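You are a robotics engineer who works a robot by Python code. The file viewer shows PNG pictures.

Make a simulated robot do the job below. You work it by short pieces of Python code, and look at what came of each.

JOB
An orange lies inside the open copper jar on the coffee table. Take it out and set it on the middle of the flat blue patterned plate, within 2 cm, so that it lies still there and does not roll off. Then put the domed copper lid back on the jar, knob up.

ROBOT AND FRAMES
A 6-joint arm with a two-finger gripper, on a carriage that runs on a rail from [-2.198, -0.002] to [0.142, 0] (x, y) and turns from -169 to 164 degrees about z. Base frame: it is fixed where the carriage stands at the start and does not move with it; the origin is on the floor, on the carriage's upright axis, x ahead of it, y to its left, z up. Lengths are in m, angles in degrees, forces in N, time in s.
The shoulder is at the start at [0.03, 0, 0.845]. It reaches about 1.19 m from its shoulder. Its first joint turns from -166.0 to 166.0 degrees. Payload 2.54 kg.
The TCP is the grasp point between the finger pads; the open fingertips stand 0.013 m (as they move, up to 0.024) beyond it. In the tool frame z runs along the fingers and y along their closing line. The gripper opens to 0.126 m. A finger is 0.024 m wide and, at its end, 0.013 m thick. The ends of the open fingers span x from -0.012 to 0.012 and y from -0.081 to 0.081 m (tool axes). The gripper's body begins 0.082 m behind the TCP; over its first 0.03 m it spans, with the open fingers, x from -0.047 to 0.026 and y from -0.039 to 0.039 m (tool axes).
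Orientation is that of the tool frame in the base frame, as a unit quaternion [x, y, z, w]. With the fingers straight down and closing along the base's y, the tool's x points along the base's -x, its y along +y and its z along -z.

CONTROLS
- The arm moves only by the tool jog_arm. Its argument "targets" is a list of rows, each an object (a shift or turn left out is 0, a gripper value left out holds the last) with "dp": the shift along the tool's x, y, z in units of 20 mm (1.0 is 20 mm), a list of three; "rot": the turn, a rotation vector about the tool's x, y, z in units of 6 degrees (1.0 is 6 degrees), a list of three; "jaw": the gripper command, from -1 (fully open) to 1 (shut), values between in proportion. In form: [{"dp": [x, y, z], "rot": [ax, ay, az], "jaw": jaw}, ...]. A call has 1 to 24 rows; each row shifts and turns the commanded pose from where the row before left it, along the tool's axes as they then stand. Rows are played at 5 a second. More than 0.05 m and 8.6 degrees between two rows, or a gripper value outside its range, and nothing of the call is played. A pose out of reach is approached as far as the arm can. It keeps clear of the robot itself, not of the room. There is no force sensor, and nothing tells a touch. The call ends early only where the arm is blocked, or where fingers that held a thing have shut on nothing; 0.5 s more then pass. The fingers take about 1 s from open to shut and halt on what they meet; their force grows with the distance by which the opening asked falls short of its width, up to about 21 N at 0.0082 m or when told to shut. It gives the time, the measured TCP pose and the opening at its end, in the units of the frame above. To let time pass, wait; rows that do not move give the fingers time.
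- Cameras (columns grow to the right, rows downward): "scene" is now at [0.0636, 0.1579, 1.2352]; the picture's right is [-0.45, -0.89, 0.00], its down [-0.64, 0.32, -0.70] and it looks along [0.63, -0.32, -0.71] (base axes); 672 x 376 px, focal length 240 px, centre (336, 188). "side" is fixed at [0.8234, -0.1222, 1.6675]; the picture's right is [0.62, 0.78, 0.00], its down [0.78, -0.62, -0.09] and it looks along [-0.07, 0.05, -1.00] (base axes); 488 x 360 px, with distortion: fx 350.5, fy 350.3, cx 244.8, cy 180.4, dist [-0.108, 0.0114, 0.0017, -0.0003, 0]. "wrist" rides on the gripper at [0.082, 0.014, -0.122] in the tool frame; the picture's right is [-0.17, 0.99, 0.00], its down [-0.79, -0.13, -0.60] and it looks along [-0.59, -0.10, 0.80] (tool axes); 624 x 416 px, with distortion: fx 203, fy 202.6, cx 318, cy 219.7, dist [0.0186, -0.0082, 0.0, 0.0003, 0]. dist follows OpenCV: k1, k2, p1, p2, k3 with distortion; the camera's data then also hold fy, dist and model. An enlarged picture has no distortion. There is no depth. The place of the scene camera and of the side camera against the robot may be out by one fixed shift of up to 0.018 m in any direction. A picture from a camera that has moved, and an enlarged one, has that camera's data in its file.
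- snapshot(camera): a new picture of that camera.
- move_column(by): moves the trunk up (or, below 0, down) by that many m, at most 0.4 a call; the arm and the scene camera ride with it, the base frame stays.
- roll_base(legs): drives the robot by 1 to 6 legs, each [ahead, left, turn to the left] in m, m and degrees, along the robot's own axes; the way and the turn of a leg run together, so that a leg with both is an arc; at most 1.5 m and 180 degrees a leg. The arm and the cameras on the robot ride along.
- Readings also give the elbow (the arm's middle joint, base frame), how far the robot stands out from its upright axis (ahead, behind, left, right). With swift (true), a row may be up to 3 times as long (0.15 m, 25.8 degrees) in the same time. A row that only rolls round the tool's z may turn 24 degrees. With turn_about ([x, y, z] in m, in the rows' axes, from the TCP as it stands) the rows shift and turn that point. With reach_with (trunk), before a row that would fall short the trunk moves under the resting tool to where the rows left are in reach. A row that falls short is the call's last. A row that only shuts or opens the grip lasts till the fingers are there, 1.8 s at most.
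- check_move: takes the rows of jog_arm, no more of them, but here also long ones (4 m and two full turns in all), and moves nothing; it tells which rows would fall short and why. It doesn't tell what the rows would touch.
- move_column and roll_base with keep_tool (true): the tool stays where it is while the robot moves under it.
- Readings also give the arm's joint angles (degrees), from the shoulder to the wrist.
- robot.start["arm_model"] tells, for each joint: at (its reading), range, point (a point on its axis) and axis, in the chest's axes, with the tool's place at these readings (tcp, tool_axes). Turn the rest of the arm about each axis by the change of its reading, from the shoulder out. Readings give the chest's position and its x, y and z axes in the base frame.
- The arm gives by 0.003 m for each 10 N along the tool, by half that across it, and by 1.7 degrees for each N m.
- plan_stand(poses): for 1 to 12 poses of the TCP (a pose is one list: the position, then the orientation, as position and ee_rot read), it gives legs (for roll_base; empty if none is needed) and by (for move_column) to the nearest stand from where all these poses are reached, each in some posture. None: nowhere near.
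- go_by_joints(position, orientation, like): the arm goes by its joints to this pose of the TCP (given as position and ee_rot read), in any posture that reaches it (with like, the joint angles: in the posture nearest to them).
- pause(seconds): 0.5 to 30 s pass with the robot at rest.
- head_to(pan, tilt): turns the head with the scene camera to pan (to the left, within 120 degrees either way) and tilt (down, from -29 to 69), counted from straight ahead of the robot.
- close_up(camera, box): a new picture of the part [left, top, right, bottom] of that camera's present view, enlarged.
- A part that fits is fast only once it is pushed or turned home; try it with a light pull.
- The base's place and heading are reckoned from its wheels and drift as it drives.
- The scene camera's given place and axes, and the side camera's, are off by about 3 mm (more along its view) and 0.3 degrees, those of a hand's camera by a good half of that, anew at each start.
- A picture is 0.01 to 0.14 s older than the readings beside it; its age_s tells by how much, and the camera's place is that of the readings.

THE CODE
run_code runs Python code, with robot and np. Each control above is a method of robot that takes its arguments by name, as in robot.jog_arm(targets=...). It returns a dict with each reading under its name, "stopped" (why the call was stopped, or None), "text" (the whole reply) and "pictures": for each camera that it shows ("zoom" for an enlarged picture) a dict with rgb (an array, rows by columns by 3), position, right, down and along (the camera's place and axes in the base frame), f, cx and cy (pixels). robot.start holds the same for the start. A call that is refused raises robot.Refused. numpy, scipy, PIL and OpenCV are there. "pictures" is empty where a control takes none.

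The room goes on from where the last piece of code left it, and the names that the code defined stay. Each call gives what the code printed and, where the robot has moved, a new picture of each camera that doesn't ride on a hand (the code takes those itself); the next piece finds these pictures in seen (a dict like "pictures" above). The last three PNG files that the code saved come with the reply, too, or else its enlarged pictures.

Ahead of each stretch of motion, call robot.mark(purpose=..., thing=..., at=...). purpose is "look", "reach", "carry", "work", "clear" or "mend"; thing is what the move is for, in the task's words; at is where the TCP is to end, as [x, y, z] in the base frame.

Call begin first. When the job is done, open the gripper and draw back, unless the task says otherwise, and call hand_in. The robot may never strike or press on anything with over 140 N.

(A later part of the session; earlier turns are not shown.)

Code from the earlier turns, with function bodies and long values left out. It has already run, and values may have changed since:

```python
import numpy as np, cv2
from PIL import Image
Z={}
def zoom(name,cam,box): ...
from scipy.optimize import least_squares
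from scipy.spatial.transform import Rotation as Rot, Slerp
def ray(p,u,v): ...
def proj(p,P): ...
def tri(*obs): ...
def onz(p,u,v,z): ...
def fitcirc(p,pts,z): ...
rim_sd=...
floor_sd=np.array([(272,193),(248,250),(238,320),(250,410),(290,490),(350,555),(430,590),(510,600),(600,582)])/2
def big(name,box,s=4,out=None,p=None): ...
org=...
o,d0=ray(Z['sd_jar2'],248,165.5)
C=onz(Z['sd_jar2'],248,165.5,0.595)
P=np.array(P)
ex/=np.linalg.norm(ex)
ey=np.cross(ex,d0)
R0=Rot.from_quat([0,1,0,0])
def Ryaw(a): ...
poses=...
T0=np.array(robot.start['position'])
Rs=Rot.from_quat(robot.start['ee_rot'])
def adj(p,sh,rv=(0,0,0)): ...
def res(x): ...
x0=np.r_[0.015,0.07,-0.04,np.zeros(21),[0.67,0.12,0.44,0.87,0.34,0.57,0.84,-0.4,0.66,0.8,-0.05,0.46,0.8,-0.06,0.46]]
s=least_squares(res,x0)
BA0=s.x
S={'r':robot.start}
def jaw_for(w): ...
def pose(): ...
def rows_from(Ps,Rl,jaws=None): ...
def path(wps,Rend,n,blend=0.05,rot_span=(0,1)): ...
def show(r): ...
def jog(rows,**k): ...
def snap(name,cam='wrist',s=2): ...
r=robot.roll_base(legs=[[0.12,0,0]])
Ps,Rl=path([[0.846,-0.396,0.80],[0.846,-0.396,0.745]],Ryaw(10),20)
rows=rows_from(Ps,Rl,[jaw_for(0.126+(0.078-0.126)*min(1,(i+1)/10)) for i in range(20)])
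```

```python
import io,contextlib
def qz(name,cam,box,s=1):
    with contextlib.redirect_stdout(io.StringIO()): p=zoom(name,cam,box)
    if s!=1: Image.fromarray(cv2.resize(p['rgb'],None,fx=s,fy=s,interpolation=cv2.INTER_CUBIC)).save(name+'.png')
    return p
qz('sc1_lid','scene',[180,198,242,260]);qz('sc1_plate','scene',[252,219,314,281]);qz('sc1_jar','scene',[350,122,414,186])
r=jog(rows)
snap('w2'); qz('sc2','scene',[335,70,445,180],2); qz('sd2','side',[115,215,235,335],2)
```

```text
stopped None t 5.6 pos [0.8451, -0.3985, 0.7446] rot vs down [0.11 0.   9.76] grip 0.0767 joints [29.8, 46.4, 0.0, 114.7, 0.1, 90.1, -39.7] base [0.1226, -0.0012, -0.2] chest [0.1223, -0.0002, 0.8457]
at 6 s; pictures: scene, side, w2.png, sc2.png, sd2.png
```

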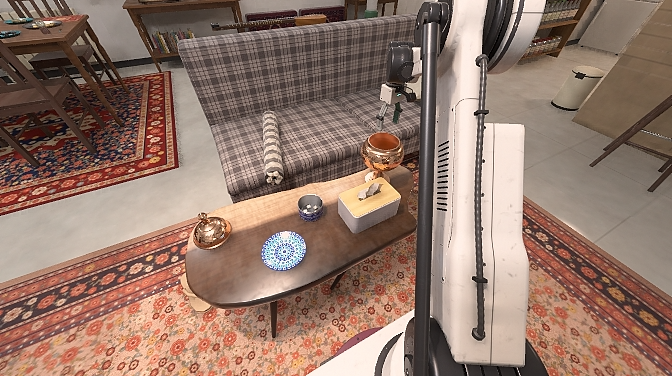

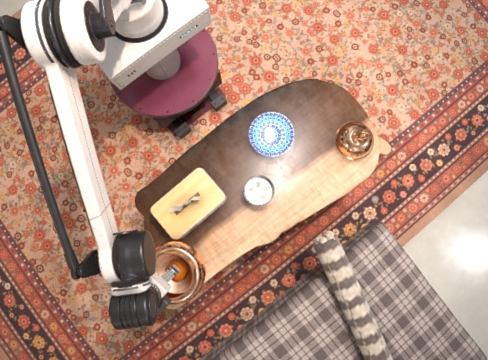

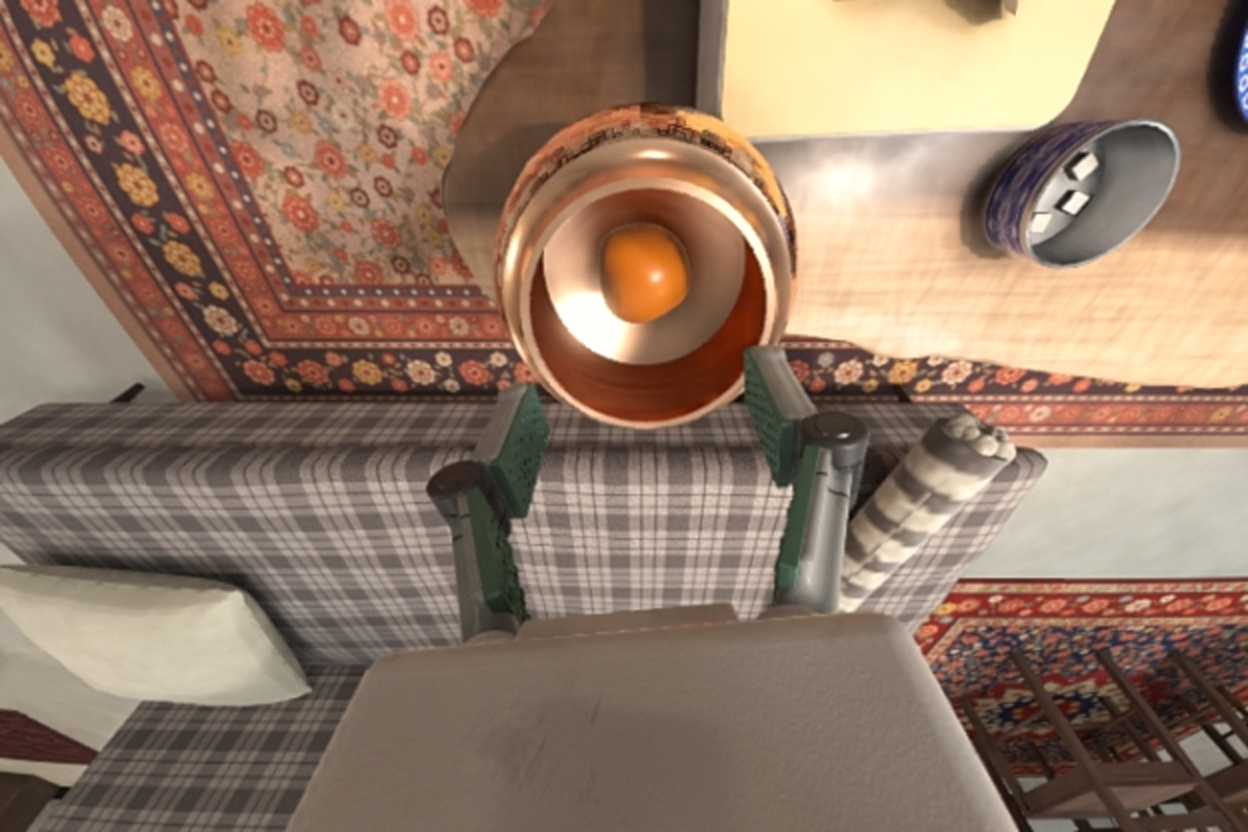

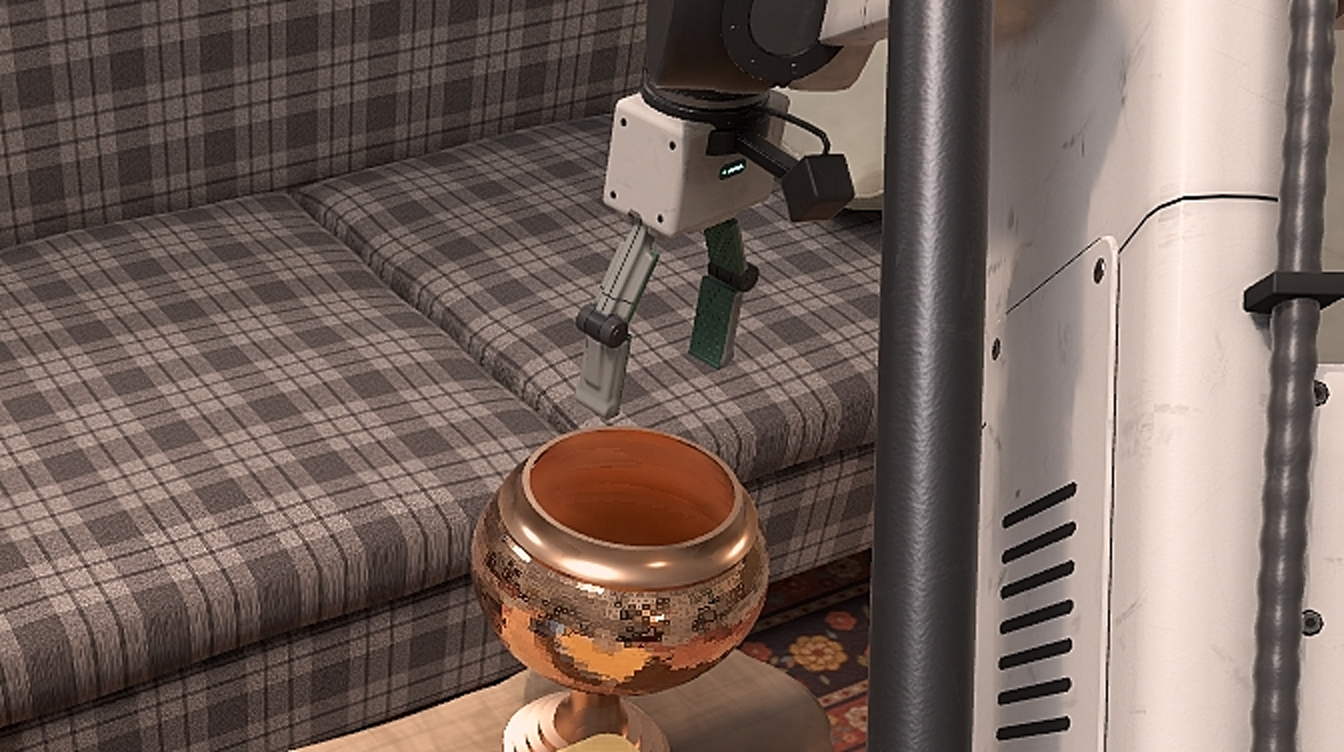

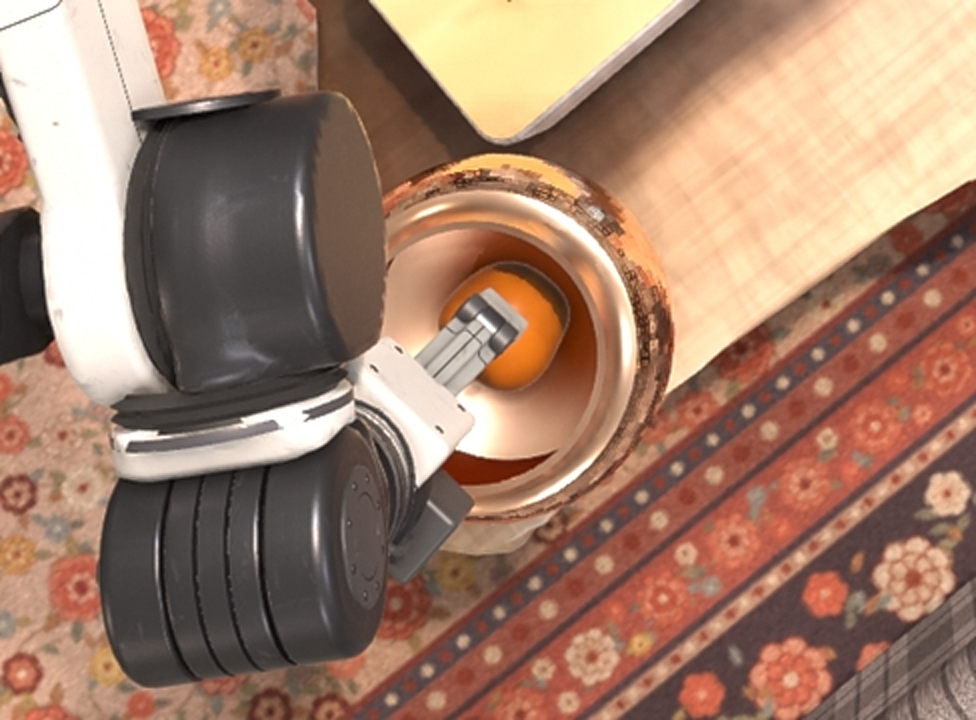

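```python
R2=dict(S['r'])
qz('w2_jar','wrist',[245,80,405,225],2); qz('w2_f','wrist',[200,160,450,320],2); qz('sc2b','scene',[354,96,417,159],2)
```

```text
at 6 s; pictures: w2_jar.png, w2_f.png, sc2b.png
```

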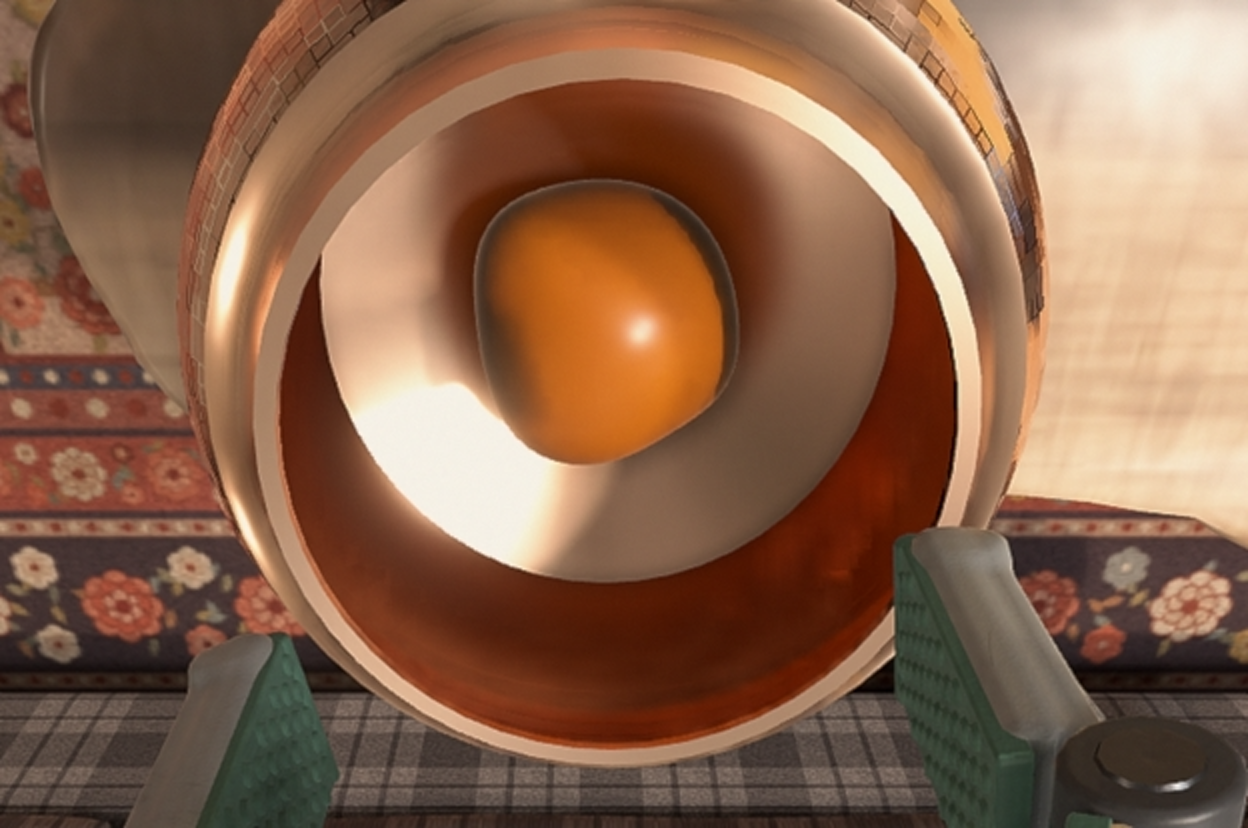

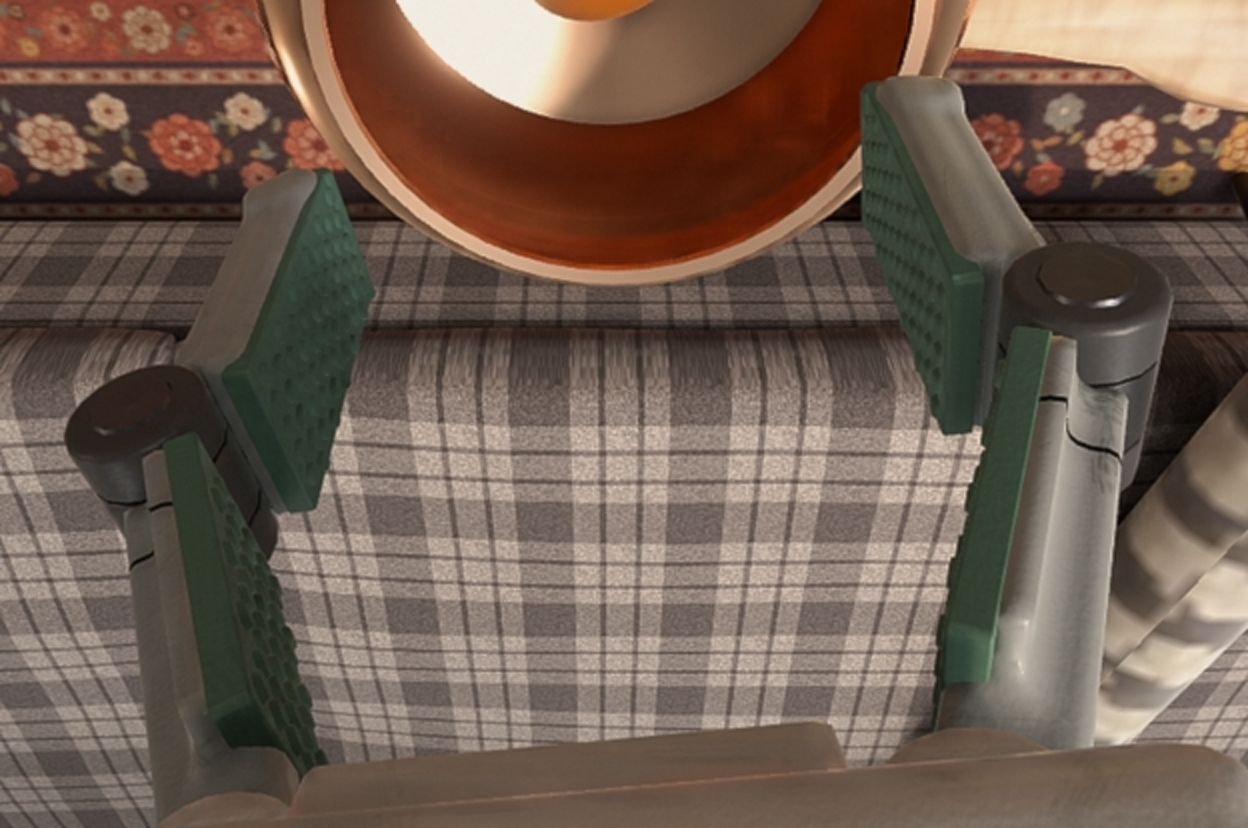

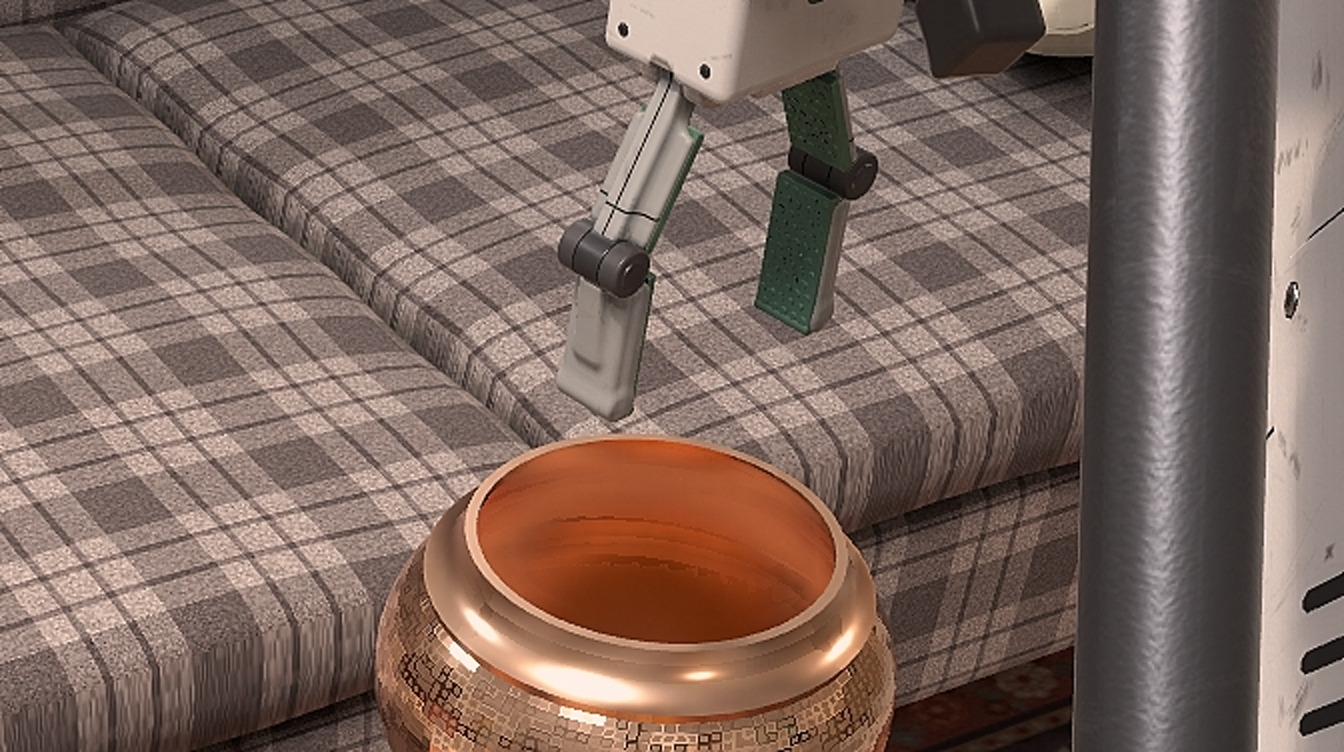

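```python
rim_w=np.array([(279,400),(289,330),(322,255),(370,188),(440,131),(520,94),(620,79),(700,88),(790,124),(888,206),(935,290),(957,390),(945,500),(890,610),(830,675),(740,727),(630,748),(520,732),(430,688),(350,615),(300,525)])/2
floor_w=np.array([(320,270),(326,345),(356,430),(410,505),(480,555),(540,576),(610,583),(700,566),(780,520),(845,445),(885,350),(896,270),(891,212)])/2
for z in [0.645,0.65,0.655,0.66,0.665]: print(z,fitcirc(Z['w2_jar'],rim_w,z))
for z in [0.54,0.55,0.56,0.57,0.58]: print(z,'floor',fitcirc(Z['w2_jar'],floor_w,z))
T,R=pose()
def on_tool_x(p,u,v,x,T=None,R=None):
    if T is None: T,R=pose()
    o,d=ray(p,u,v); o=R.inv().apply(o-T); d=R.inv().apply(d); return o+d*(x-o[0])/d[0]
for nm,uv,x in [('kn+',(1085,275),0.0145),('kn-',(138,403),0.0145),('kn+ out',(1171,295),0.0135),('kn- out',(66,436),0.0135),('tip+ in',(864,86),0.012),('tip- in',(330,171),0.012),('tip+ out',(962,92),0.012),('tip- out',(245,197),0.012),('pad+ top',(951,275),0.012),('pad- top',(246,378),0.012)]:
    print(nm,on_tool_x(Z['w2_f'],uv[0]/2,uv[1]/2,x))
org_w=np.array([(474,290),(481,235),(510,200),(560,182),(610,179),(660,190),(700,222),(728,270),(739,330),(732,375),(710,408),(660,440),(620,460),(580,465),(540,453),(505,420),(484,360)])/2
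for z in [0.58,0.59,0.6]:
    Pw=np.array([onz(Z['w2_jar'],u,v,z) for u,v in org_w]); Pt=R.inv().apply(Pw-T); print(z,Pt.min(0),Pt.max(0),np.ptp(Pt,axis=0),(Pw.min(0)+Pw.max(0))/2)
print(R.inv().apply(Z['w2']['position']-T))
```

```text
0.645 (array([ 0.8452, -0.3918,  0.0655]), np.float64(0.0011))
0.65 (array([ 0.8433, -0.392 ,  0.064 ]), np.float64(0.0011))
0.655 (array([ 0.8414, -0.3922,  0.0625]), np.float64(0.001))
0.66 (array([ 0.8395, -0.3923,  0.061 ]), np.float64(0.001))
0.665 (array([ 0.8376, -0.3925,  0.0595]), np.float64(0.001))
0.54 floor (array([ 0.845 , -0.3923,  0.0764]), np.float64(0.0005))
0.55 floor (array([ 0.8424, -0.3926,  0.074 ]), np.float64(0.0005))
0.56 floor (array([ 0.8398, -0.3928,  0.0717]), np.float64(0.0005))
0.57 floor (array([ 0.8372, -0.393 ,  0.0694]), np.float64(0.0005))
0.58 floor (array([ 0.8346, -0.3932,  0.067 ]), np.float64(0.0004))
kn+ [ 0.0145  0.0551 -0.0327]
kn- [ 0.0145 -0.051  -0.0331]
kn+ out [ 0.0135  0.0623 -0.0366]
kn- out [ 0.0135 -0.059  -0.0362]
tip+ in [0.012  0.0443 0.0244]
tip- in [ 0.012  -0.0406  0.0234]
tip+ out [0.012  0.057  0.0176]
tip- out [ 0.012  -0.0537  0.0189]
pad+ top [ 0.012   0.0432 -0.0263]
pad- top [ 0.012  -0.0403 -0.0279]
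0.58 [-0.0236 -0.0236  0.1646] [0.0406 0.0372 0.1647] [0.0642 0.0608 0.0001] [ 0.8366 -0.393   0.58  ]
0.59 [-0.0199 -0.0223  0.1546] [0.0421 0.0364 0.1547] [0.062  0.0587 0.0001] [ 0.8339 -0.3932  0.59  ]
0.6 [-0.0161 -0.021   0.1446] [0.0436 0.0356 0.1447] [0.0597 0.0566 0.0001] [ 0.8312 -0.3935  0.6   ]
[ 0.0836  0.0137 -0.1215]
at 6 s; pictures: none, as the robot has not moved
```

```python
qz('sd2b','side',[146,243,206,303],2)
for nm,n,uv,x in [('kn+','w_fr',(363,167),0.0145),('kn-','w_fl',(240,201),0.0145),('tip+ out','w_fr',(321,43),0.012),('tip- out','w_fl',(277,82),0.012),('tip+ in','w_fr',(258,38),0.012),('tip- in','w_fl',(327,61),0.012)]:
    print(nm,on_tool_x(Z[n],uv[0],uv[1],x,T0,Rs))
big('sc2b',[260,0,460,220],5)
```

```text
kn+ [ 0.0145  0.0689 -0.0451]
kn- [ 0.0145 -0.0664 -0.0447]
tip+ out [0.012  0.0856 0.0046]
tip- out [ 0.012  -0.0831  0.005 ]
tip+ in [0.012  0.0737 0.0119]
tip- in [ 0.012  -0.0716  0.0129]
at 6 s; pictures: sd2b.png, sc2b_big.png
```

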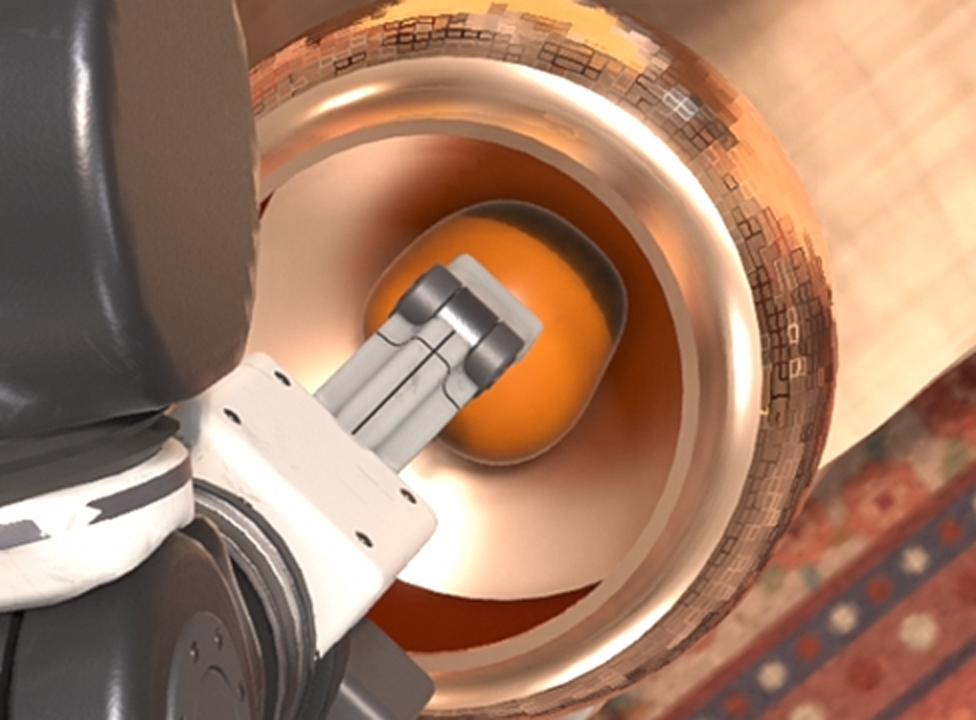

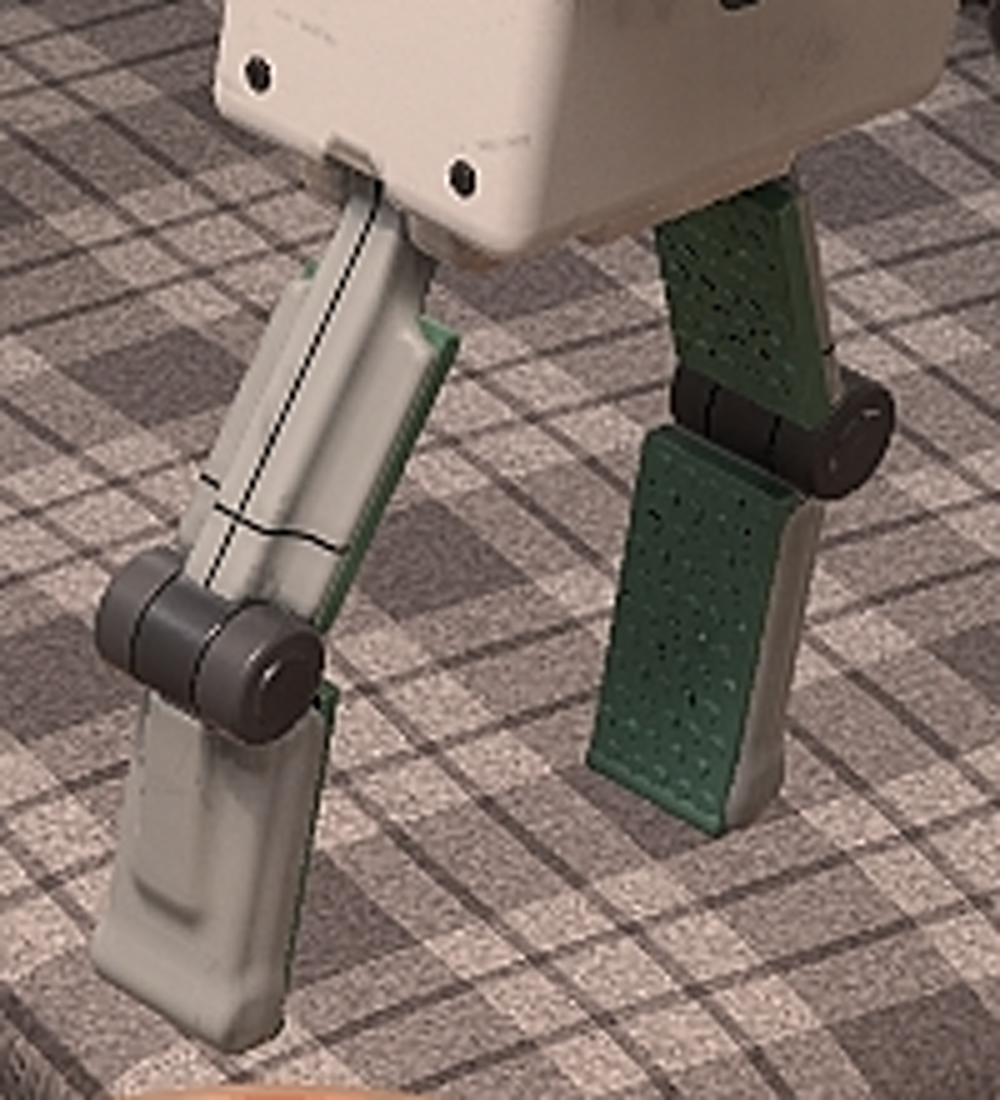

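```python
def edge_refine(p,pts,ctr,half=4):
    g=cv2.GaussianBlur(p['rgb'].astype(np.float32),(0,0),0.8); out=[]
    from scipy.ndimage import map_coordinates
    for uv in pts:
        n=uv-ctr; n/=np.linalg.norm(n); t=np.arange(-half,half+.01,.25); xy=uv+t[:,None]*n
        pr=np.stack([map_coordinates(g[:,:,c],[xy[:,1]-0.5,xy[:,0]-0.5],order=1) for c in range(3)],1).sum(1)
        gr=np.gradient(pr); k=gr.argmax(); 
        if 0<k<len(t)-1 and gr[k]>6: out.append(xy[k])
    return np.array(out)
def circ(c,r,n=60): 
    a=np.linspace(0,2*np.pi,n,endpoint=False); return np.array(c)+r*np.stack([np.cos(a),np.sin(a),0*a],1)
rim_sc2=np.array([(476,520),(490,485),(540,450),(625,438),(720,452),(790,487),(830,530),(836,565),(815,605),(760,636),(685,645),(600,630),(525,592),(487,553)])/2
E={}
for n,pts in [('w2_jar',rim_w),('sd_jar2',rim_sd),('sc2b',rim_sc2)]:
    c,_=fitcirc(Z[n],pts,0.658); uv=proj(Z[n],circ([c[0],c[1],0.658],c[2])); E[n]=edge_refine(Z[n],uv,uv.mean(0)); print(n,len(E[n]),fitcirc(Z[n],E[n],0.658))
T2,Rr2=pose()
def cres(p,pts,c,r): return np.array([np.linalg.norm(onz(p,u,v,c[2])[:2]-c[:2])-r for u,v in pts])
def res(x):
    a,b,c=x[:3]; C=x[3:6]; r=x[6]; e1=x[7:13]; e2=x[13:19]; e3=x[19:25]; sh=x[25:28]; zf,rf=x[28:30]; sa,sz,sy=x[30:33]
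    sc=lambda n:adj(Z[n],sh+e1[:3],e1[3:]); sd=lambda n:adj(Z[n],sh+e2[:3],e2[3:]); w=lambda n:adj(Z[n],e3[:3],e3[3:])
    K=lambda *v:T2+Rr2.apply(v)
    ob=[(w('w2_f'),K(a,b,c),(542.5,137.5)),(w('w2_f'),K(a,-b,c),(69,201.5)),(sc('sc2b'),K(a,b,c),(260+285/5,688/5)),(sc('sc2b'),K(a,-b,c),(260+858/5,440/5)),
        (sd('sd2b'),K(0,b,c),(458/2,327/2)),
        (sc('sc2b'),K(sa,sy,sz),(260+462/5,177/5)),(sc('sc2b'),K(-sa,sy,sz),(260+258/5,74/5)),(sd('sd2b'),K(sa,sy,sz),(141,189)),(sd('sd2b'),K(-sa,sy,sz),(204,248))]
    rr=[(proj(p,X)[0]-uv)/1.0 for p,X,uv in ob]
    rr+=[cres(w('w2_jar'),E['w2_jar'],C,r)/0.001,cres(sd('sd_jar2'),E['sd_jar2'],C,r)/0.001,cres(sc('sc2b'),E['sc2b'],C,r)/0.002]
    F=np.array([C[0],C[1],zf]); rr+=[cres(w('w2_jar'),floor_w,F,rf)/0.001,cres(sd('sd_jar2'),floor_sd,F,rf)/0.001]
    return np.r_[np.concatenate(rr),(sh-BA0[3:6])/0.004,e1[:3]/0.002,e1[3:]/0.004,e2[:3]/0.003,e2[3:]/0.004,(e3[:3]-[0.001,0,0])/0.0015,e3[3:]/0.0025,(sy-0.039)/0.001]
x0=np.r_[0.0145,0.052,-0.034,0.842,-0.394,0.657,0.061,np.zeros(18),BA0[3:6],0.56,0.072,0.018,-0.09,0.039]
s=least_squares(res,x0,loss='soft_l1',x_scale=0.001); sg=np.sqrt(np.diag(np.linalg.inv(s.jac.T@s.jac)))
print(s.x[:7],sg[:7],s.x[7:25].reshape(3,6),s.x[25:],s.fun[:18].round(1),sep='\n'); BA2=s.x
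SC=lambda n:adj(Z[n],BA2[25:28]+BA2[7:10],BA2[10:13]); SD=lambda n:adj(Z[n],BA2[25:28]+BA2[13:16],BA2[16:19]); WR=lambda n:adj(Z[n],BA2[19:22],BA2[22:25])
print('orange',tri((WR('w2_jar'),604/2,320/2),(SD('sd_jar2'),497/2,329/2)))
print('plate',tri((WR('w1_plate'),324,144.5),(SD('sd_plate'),239,186)))
```

```text
w2_jar 53 (array([ 0.8406, -0.3925,  0.0618]), np.float64(0.001))
sd_jar2 50 (array([ 0.8387, -0.4043,  0.0619]), np.float64(0.0009))
sc2b 60 (array([ 0.8482, -0.4029,  0.0622]), np.float64(0.0006))
[ 0.0126  0.0515 -0.0357  0.8449 -0.3941  0.6585  0.0616]
[0.0008 0.0005 0.0017 0.0005 0.0004 0.0019 0.0003]
[[-0.0006 -0.0004 -0.0004  0.0001  0.     -0.0033]
 [ 0.0014  0.0006  0.0005  0.0023  0.0007 -0.    ]
 [ 0.0042 -0.0016  0.0001  0.0007 -0.0005 -0.001 ]]
[ 0.0057  0.0058 -0.0048  0.557   0.0727  0.017  -0.099   0.0383]
[ 0.2  0.2 -0.3 -0.2 -0.8  0.1 -0.2  0.9 -0.4  1.6  0.6  0.1  0.2 -0.4  0.3  0.   0.3 -0.3]
orange (array([ 0.8435, -0.3957,  0.5628]), [0.001, 0.001])
plate (array([0.679 , 0.128 , 0.4471]), [0.0014, 0.0014])
at 6 s; pictures: none, as the robot has not moved
```

```python
robot.mark(purpose='reach',thing='orange',at=[0.845,-0.394,0.578])
Ps,Rl=path([[0.8449,-0.3941,0.71],[0.8449,-0.3941,0.642]],Ryaw(10),9)
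r=jog(rows_from(Ps,Rl,[jaw_for(0.0715)]*9)); R3=dict(r)
snap('w3'); qz('w3z','wrist',[170,90,480,310],2); qz('sc3','scene',[352,108,415,171],2); qz('sd3','side',[146,243,206,303],2)
```

```text
stopped None t 8.0 pos [0.8423, -0.393, 0.6425] rot vs down [ 0.11  0.   10.21] grip 0.0699 joints [29.5, 52.8, 0.0, 125.0, 0.1, 90.0, -39.9] base [0.1226, -0.0012, -0.2] chest [0.1223, -0.0002, 0.8457]
at 8 s; pictures: scene, side, w3z.png, sc3.png, sd3.png
```

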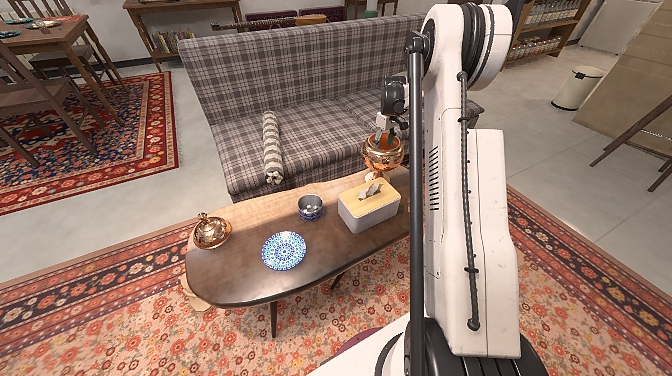

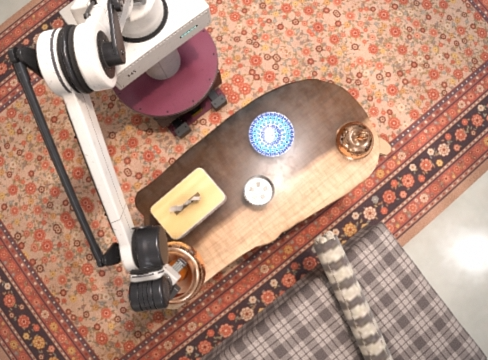

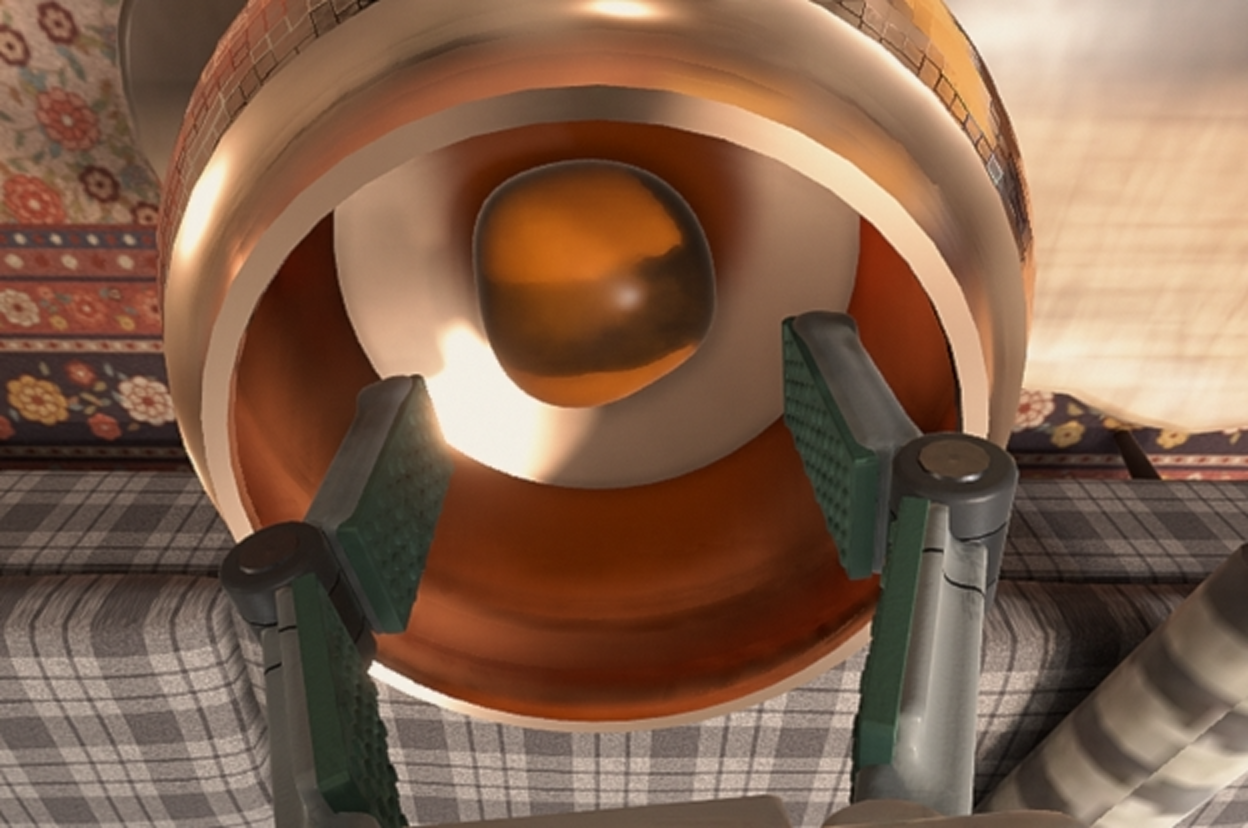

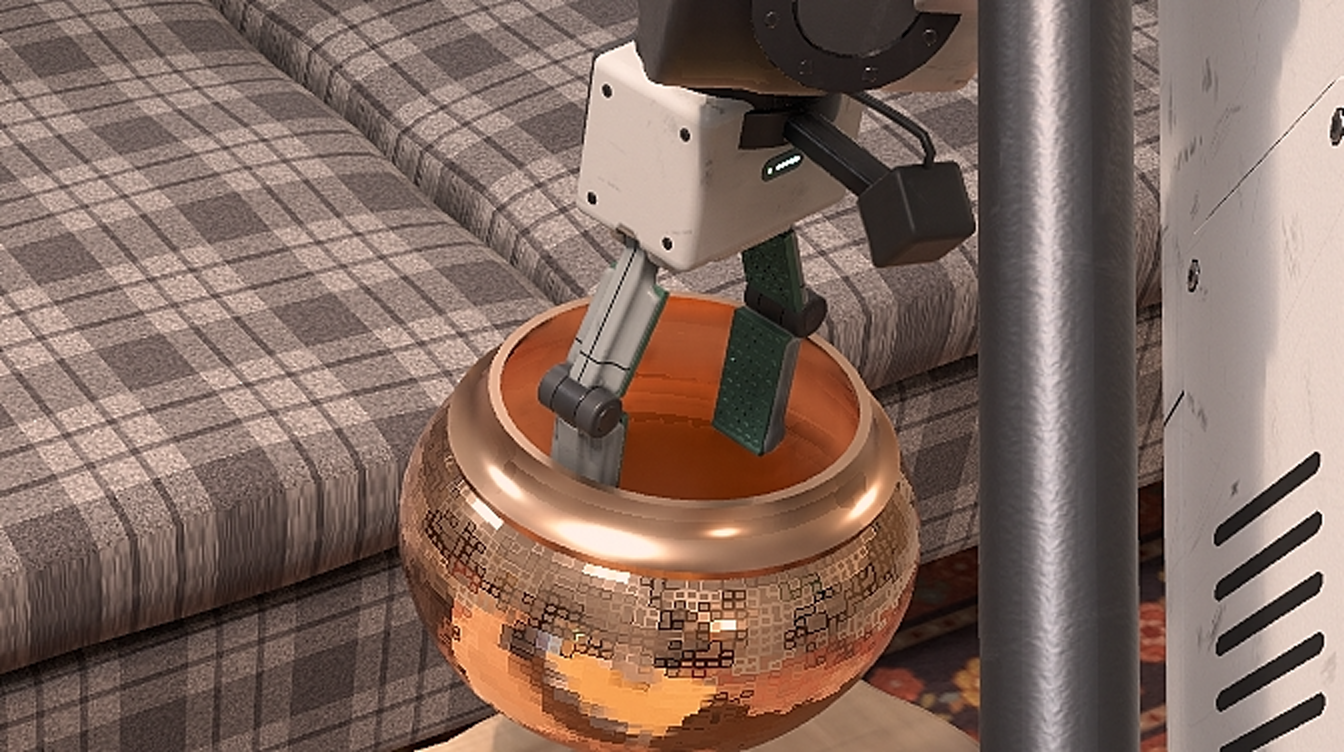

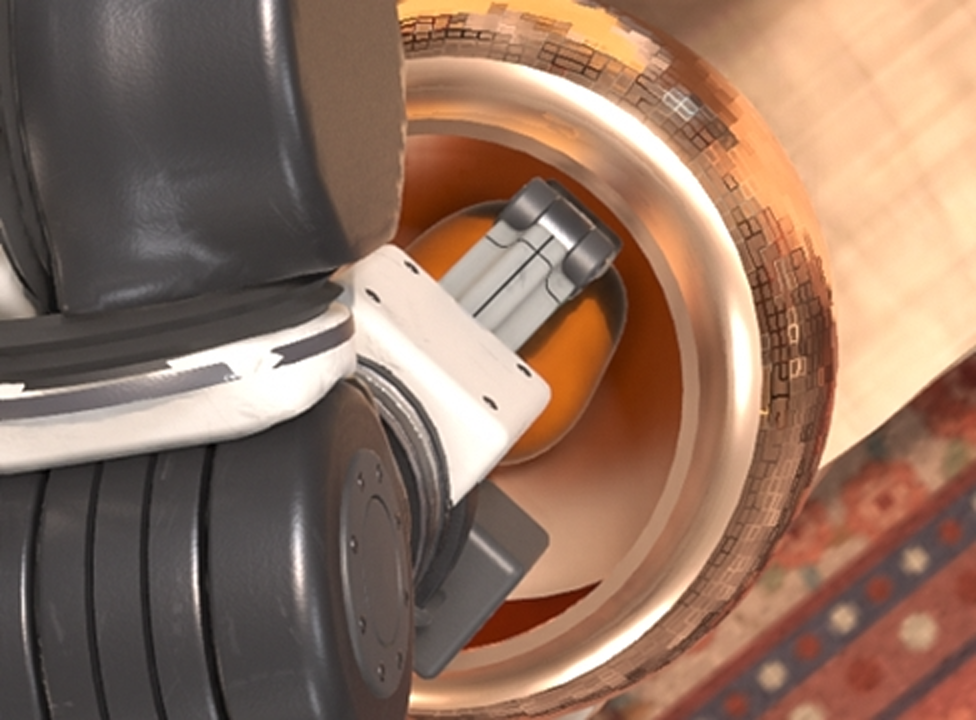

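```python
T3,Rr3=pose(); print('cam in tool',Rr3.inv().apply(Z['w3']['position']-T3))
rim_w3=np.array([(230,410),(238,350),(262,290),(333,211),(400,165),(480,135),(600,120),(700,133),(790,168),(860,216),(925,295),(956,370),(962,425),(245,510),(400,672),(500,708),(600,721),(700,708),(800,668),(860,625)])/2
floor_w3=np.array([(334,230),(341,290),(372,368),(470,456),(530,481),(600,489),(690,472),(770,427),(852,290),(860,230)])/2
for z in [0.654,0.6585,0.662]: print(z,fitcirc(WR('w3z'),rim_w3,z),fitcirc(WR('w2_jar'),E['w2_jar'],z))
for z in [0.552,0.557,0.562]: print(z,fitcirc(WR('w3z'),floor_w3,z),fitcirc(WR('w2_jar'),floor_w,z))
for nm,uv,x in [('kn+',(954,460),0.0126),('kn-',(270,550),0.0126),('kn+ out',(1018,475),0.012),('kn- out',(220,573),0.012),('tip+ in',(784,320),0.011),('tip- in',(423,377),0.011),('pad+ top',(853,460),0.011),('pad- top',(353,530),0.011)]:
    print(nm,on_tool_x(WR('w3z'),uv[0]/2,uv[1]/2,x))
org_w3=np.array([(473,250),(480,208),(505,180),(545,163),(590,159),(635,167),(675,191),(703,232),(717,285),(711,330),(685,364),(640,388),(600,404),(565,408),(528,393),(498,358),(480,310)])/2
for z in [0.555,0.565,0.575]:
  for n,o in [('w2_jar',org_w),('w3z',org_w3)]:
    Pw=np.array([onz(WR(n),u,v,z) for u,v in o]); Pt=Rr3.inv().apply(Pw-T3); print(z,n,Pt.min(0),Pt.max(0),np.ptp(Pt,axis=0))
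def sph(x):
    return np.array([np.linalg.norm(np.cross(x[:3]-ray(p,u,v)[0],ray(p,u,v)[1]))-x[3] for p,o in [(WR('w2_jar'),org_w),(WR('w3z'),org_w3),(SD('sd_jar2'),org)] for u,v in o])
so=least_squares(sph,[0.844,-0.394,0.57,0.03]); print('sphere',so.x,np.abs(so.fun).max())
print('screws',tri((SC('sc3'),667/2,243/2),(SD('sd3'),411/2,266/2)),tri((SC('sc3'),592/2,198/2),(SD('sd3'),524/2,371/2)),T3+Rr3.apply([BA2[30],BA2[32],BA2[31]]),T3+Rr3.apply([-BA2[30],BA2[32],BA2[31]]))
```

```text
cam in tool [ 0.0823  0.0129 -0.1217]
0.654 (array([ 0.8488, -0.3962,  0.064 ]), np.float64(0.0005)) (array([ 0.8466, -0.3939,  0.0631]), np.float64(0.001))
0.6585 (array([ 0.8453, -0.3963,  0.0613]), np.float64(0.0005)) (array([ 0.8448, -0.394 ,  0.0617]), np.float64(0.001))
0.662 (array([ 0.8426, -0.3963,  0.0593]), np.float64(0.0005)) (array([ 0.8435, -0.3942,  0.0607]), np.float64(0.0009))
0.552 (array([ 0.848 , -0.3959,  0.0743]), np.float64(0.0005)) (array([ 0.8464, -0.3941,  0.0736]), np.float64(0.0005))
0.557 (array([ 0.846 , -0.3959,  0.0725]), np.float64(0.0005)) (array([ 0.8451, -0.3942,  0.0724]), np.float64(0.0005))
0.562 (array([ 0.844 , -0.3959,  0.0708]), np.float64(0.0005)) (array([ 0.8438, -0.3943,  0.0713]), np.float64(0.0005))
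kn+ [ 0.0126  0.0479 -0.037 ]
kn- [ 0.0126 -0.0497 -0.0367]
kn+ out [ 0.012   0.0545 -0.0411]
kn- out [ 0.012  -0.0566 -0.0397]
tip+ in [0.011  0.0354 0.0157]
tip- in [ 0.011  -0.0367  0.0151]
pad+ top [ 0.011   0.036  -0.0318]
pad- top [ 0.011  -0.0386 -0.0324]
0.555 w2_jar [-0.039  -0.0349  0.0874] [0.031  0.0313 0.0876] [0.0699 0.0661 0.0001]
0.555 w3z [-0.0432 -0.0387  0.0874] [0.0302 0.0298 0.0876] [0.0734 0.0684 0.0001]
0.565 w2_jar [-0.0352 -0.0336  0.0774] [0.0325 0.0305 0.0776] [0.0677 0.064  0.0001]
0.565 w3z [-0.0374 -0.0363  0.0774] [0.0325 0.0289 0.0776] [0.0699 0.0652 0.0001]
0.575 w2_jar [-0.0315 -0.0322  0.0674] [0.034  0.0296 0.0676] [0.0654 0.0619 0.0001]
0.575 w3z [-0.0316 -0.034   0.0674] [0.0348 0.028  0.0676] [0.0664 0.0619 0.0001]
sphere [ 0.8441 -0.3964  0.5628  0.0333] 0.0034843200496842593
screws (array([ 0.8191, -0.3571,  0.7423]), [0.0002, 0.0002]) (array([ 0.8531, -0.3515,  0.7418]), [0.0001, 0.0001]) [ 0.8188 -0.3586  0.7416] [ 0.8523 -0.3525  0.7416]
at 8 s; pictures: none, as the robot has not moved
```

```python
tgt=T3+np.array([0.0027,-0.0025,0])
Ps=[np.array([*(T3+(tgt-T3)*f)[:2],z]) for f,z in [(0.5,0.641),(1,0.638),(1,0.633),(1,0.627),(1,0.621),(1,0.616),(1,0.614)]]
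r=jog(rows_from(Ps,[Rr3]*len(Ps))); R4=dict(r)
snap('w4'); qz('w4z','wrist',[150,100,510,340],2); qz('sc4','scene',[352,108,415,171],2); qz('sd4','side',[146,243,206,303],2)
```

```text
stopped None t 9.7 pos [0.8466, -0.397, 0.6136] rot vs down [ 0.11  0.   10.21] grip 0.0699 joints [29.6, 55.6, 0.0, 126.8, 0.1, 90.1, -40.0] base [0.1226, -0.0012, -0.2] chest [0.1223, -0.0002, 0.8457]
at 10 s; pictures: scene, side, w4z.png, sc4.png, sd4.png
```

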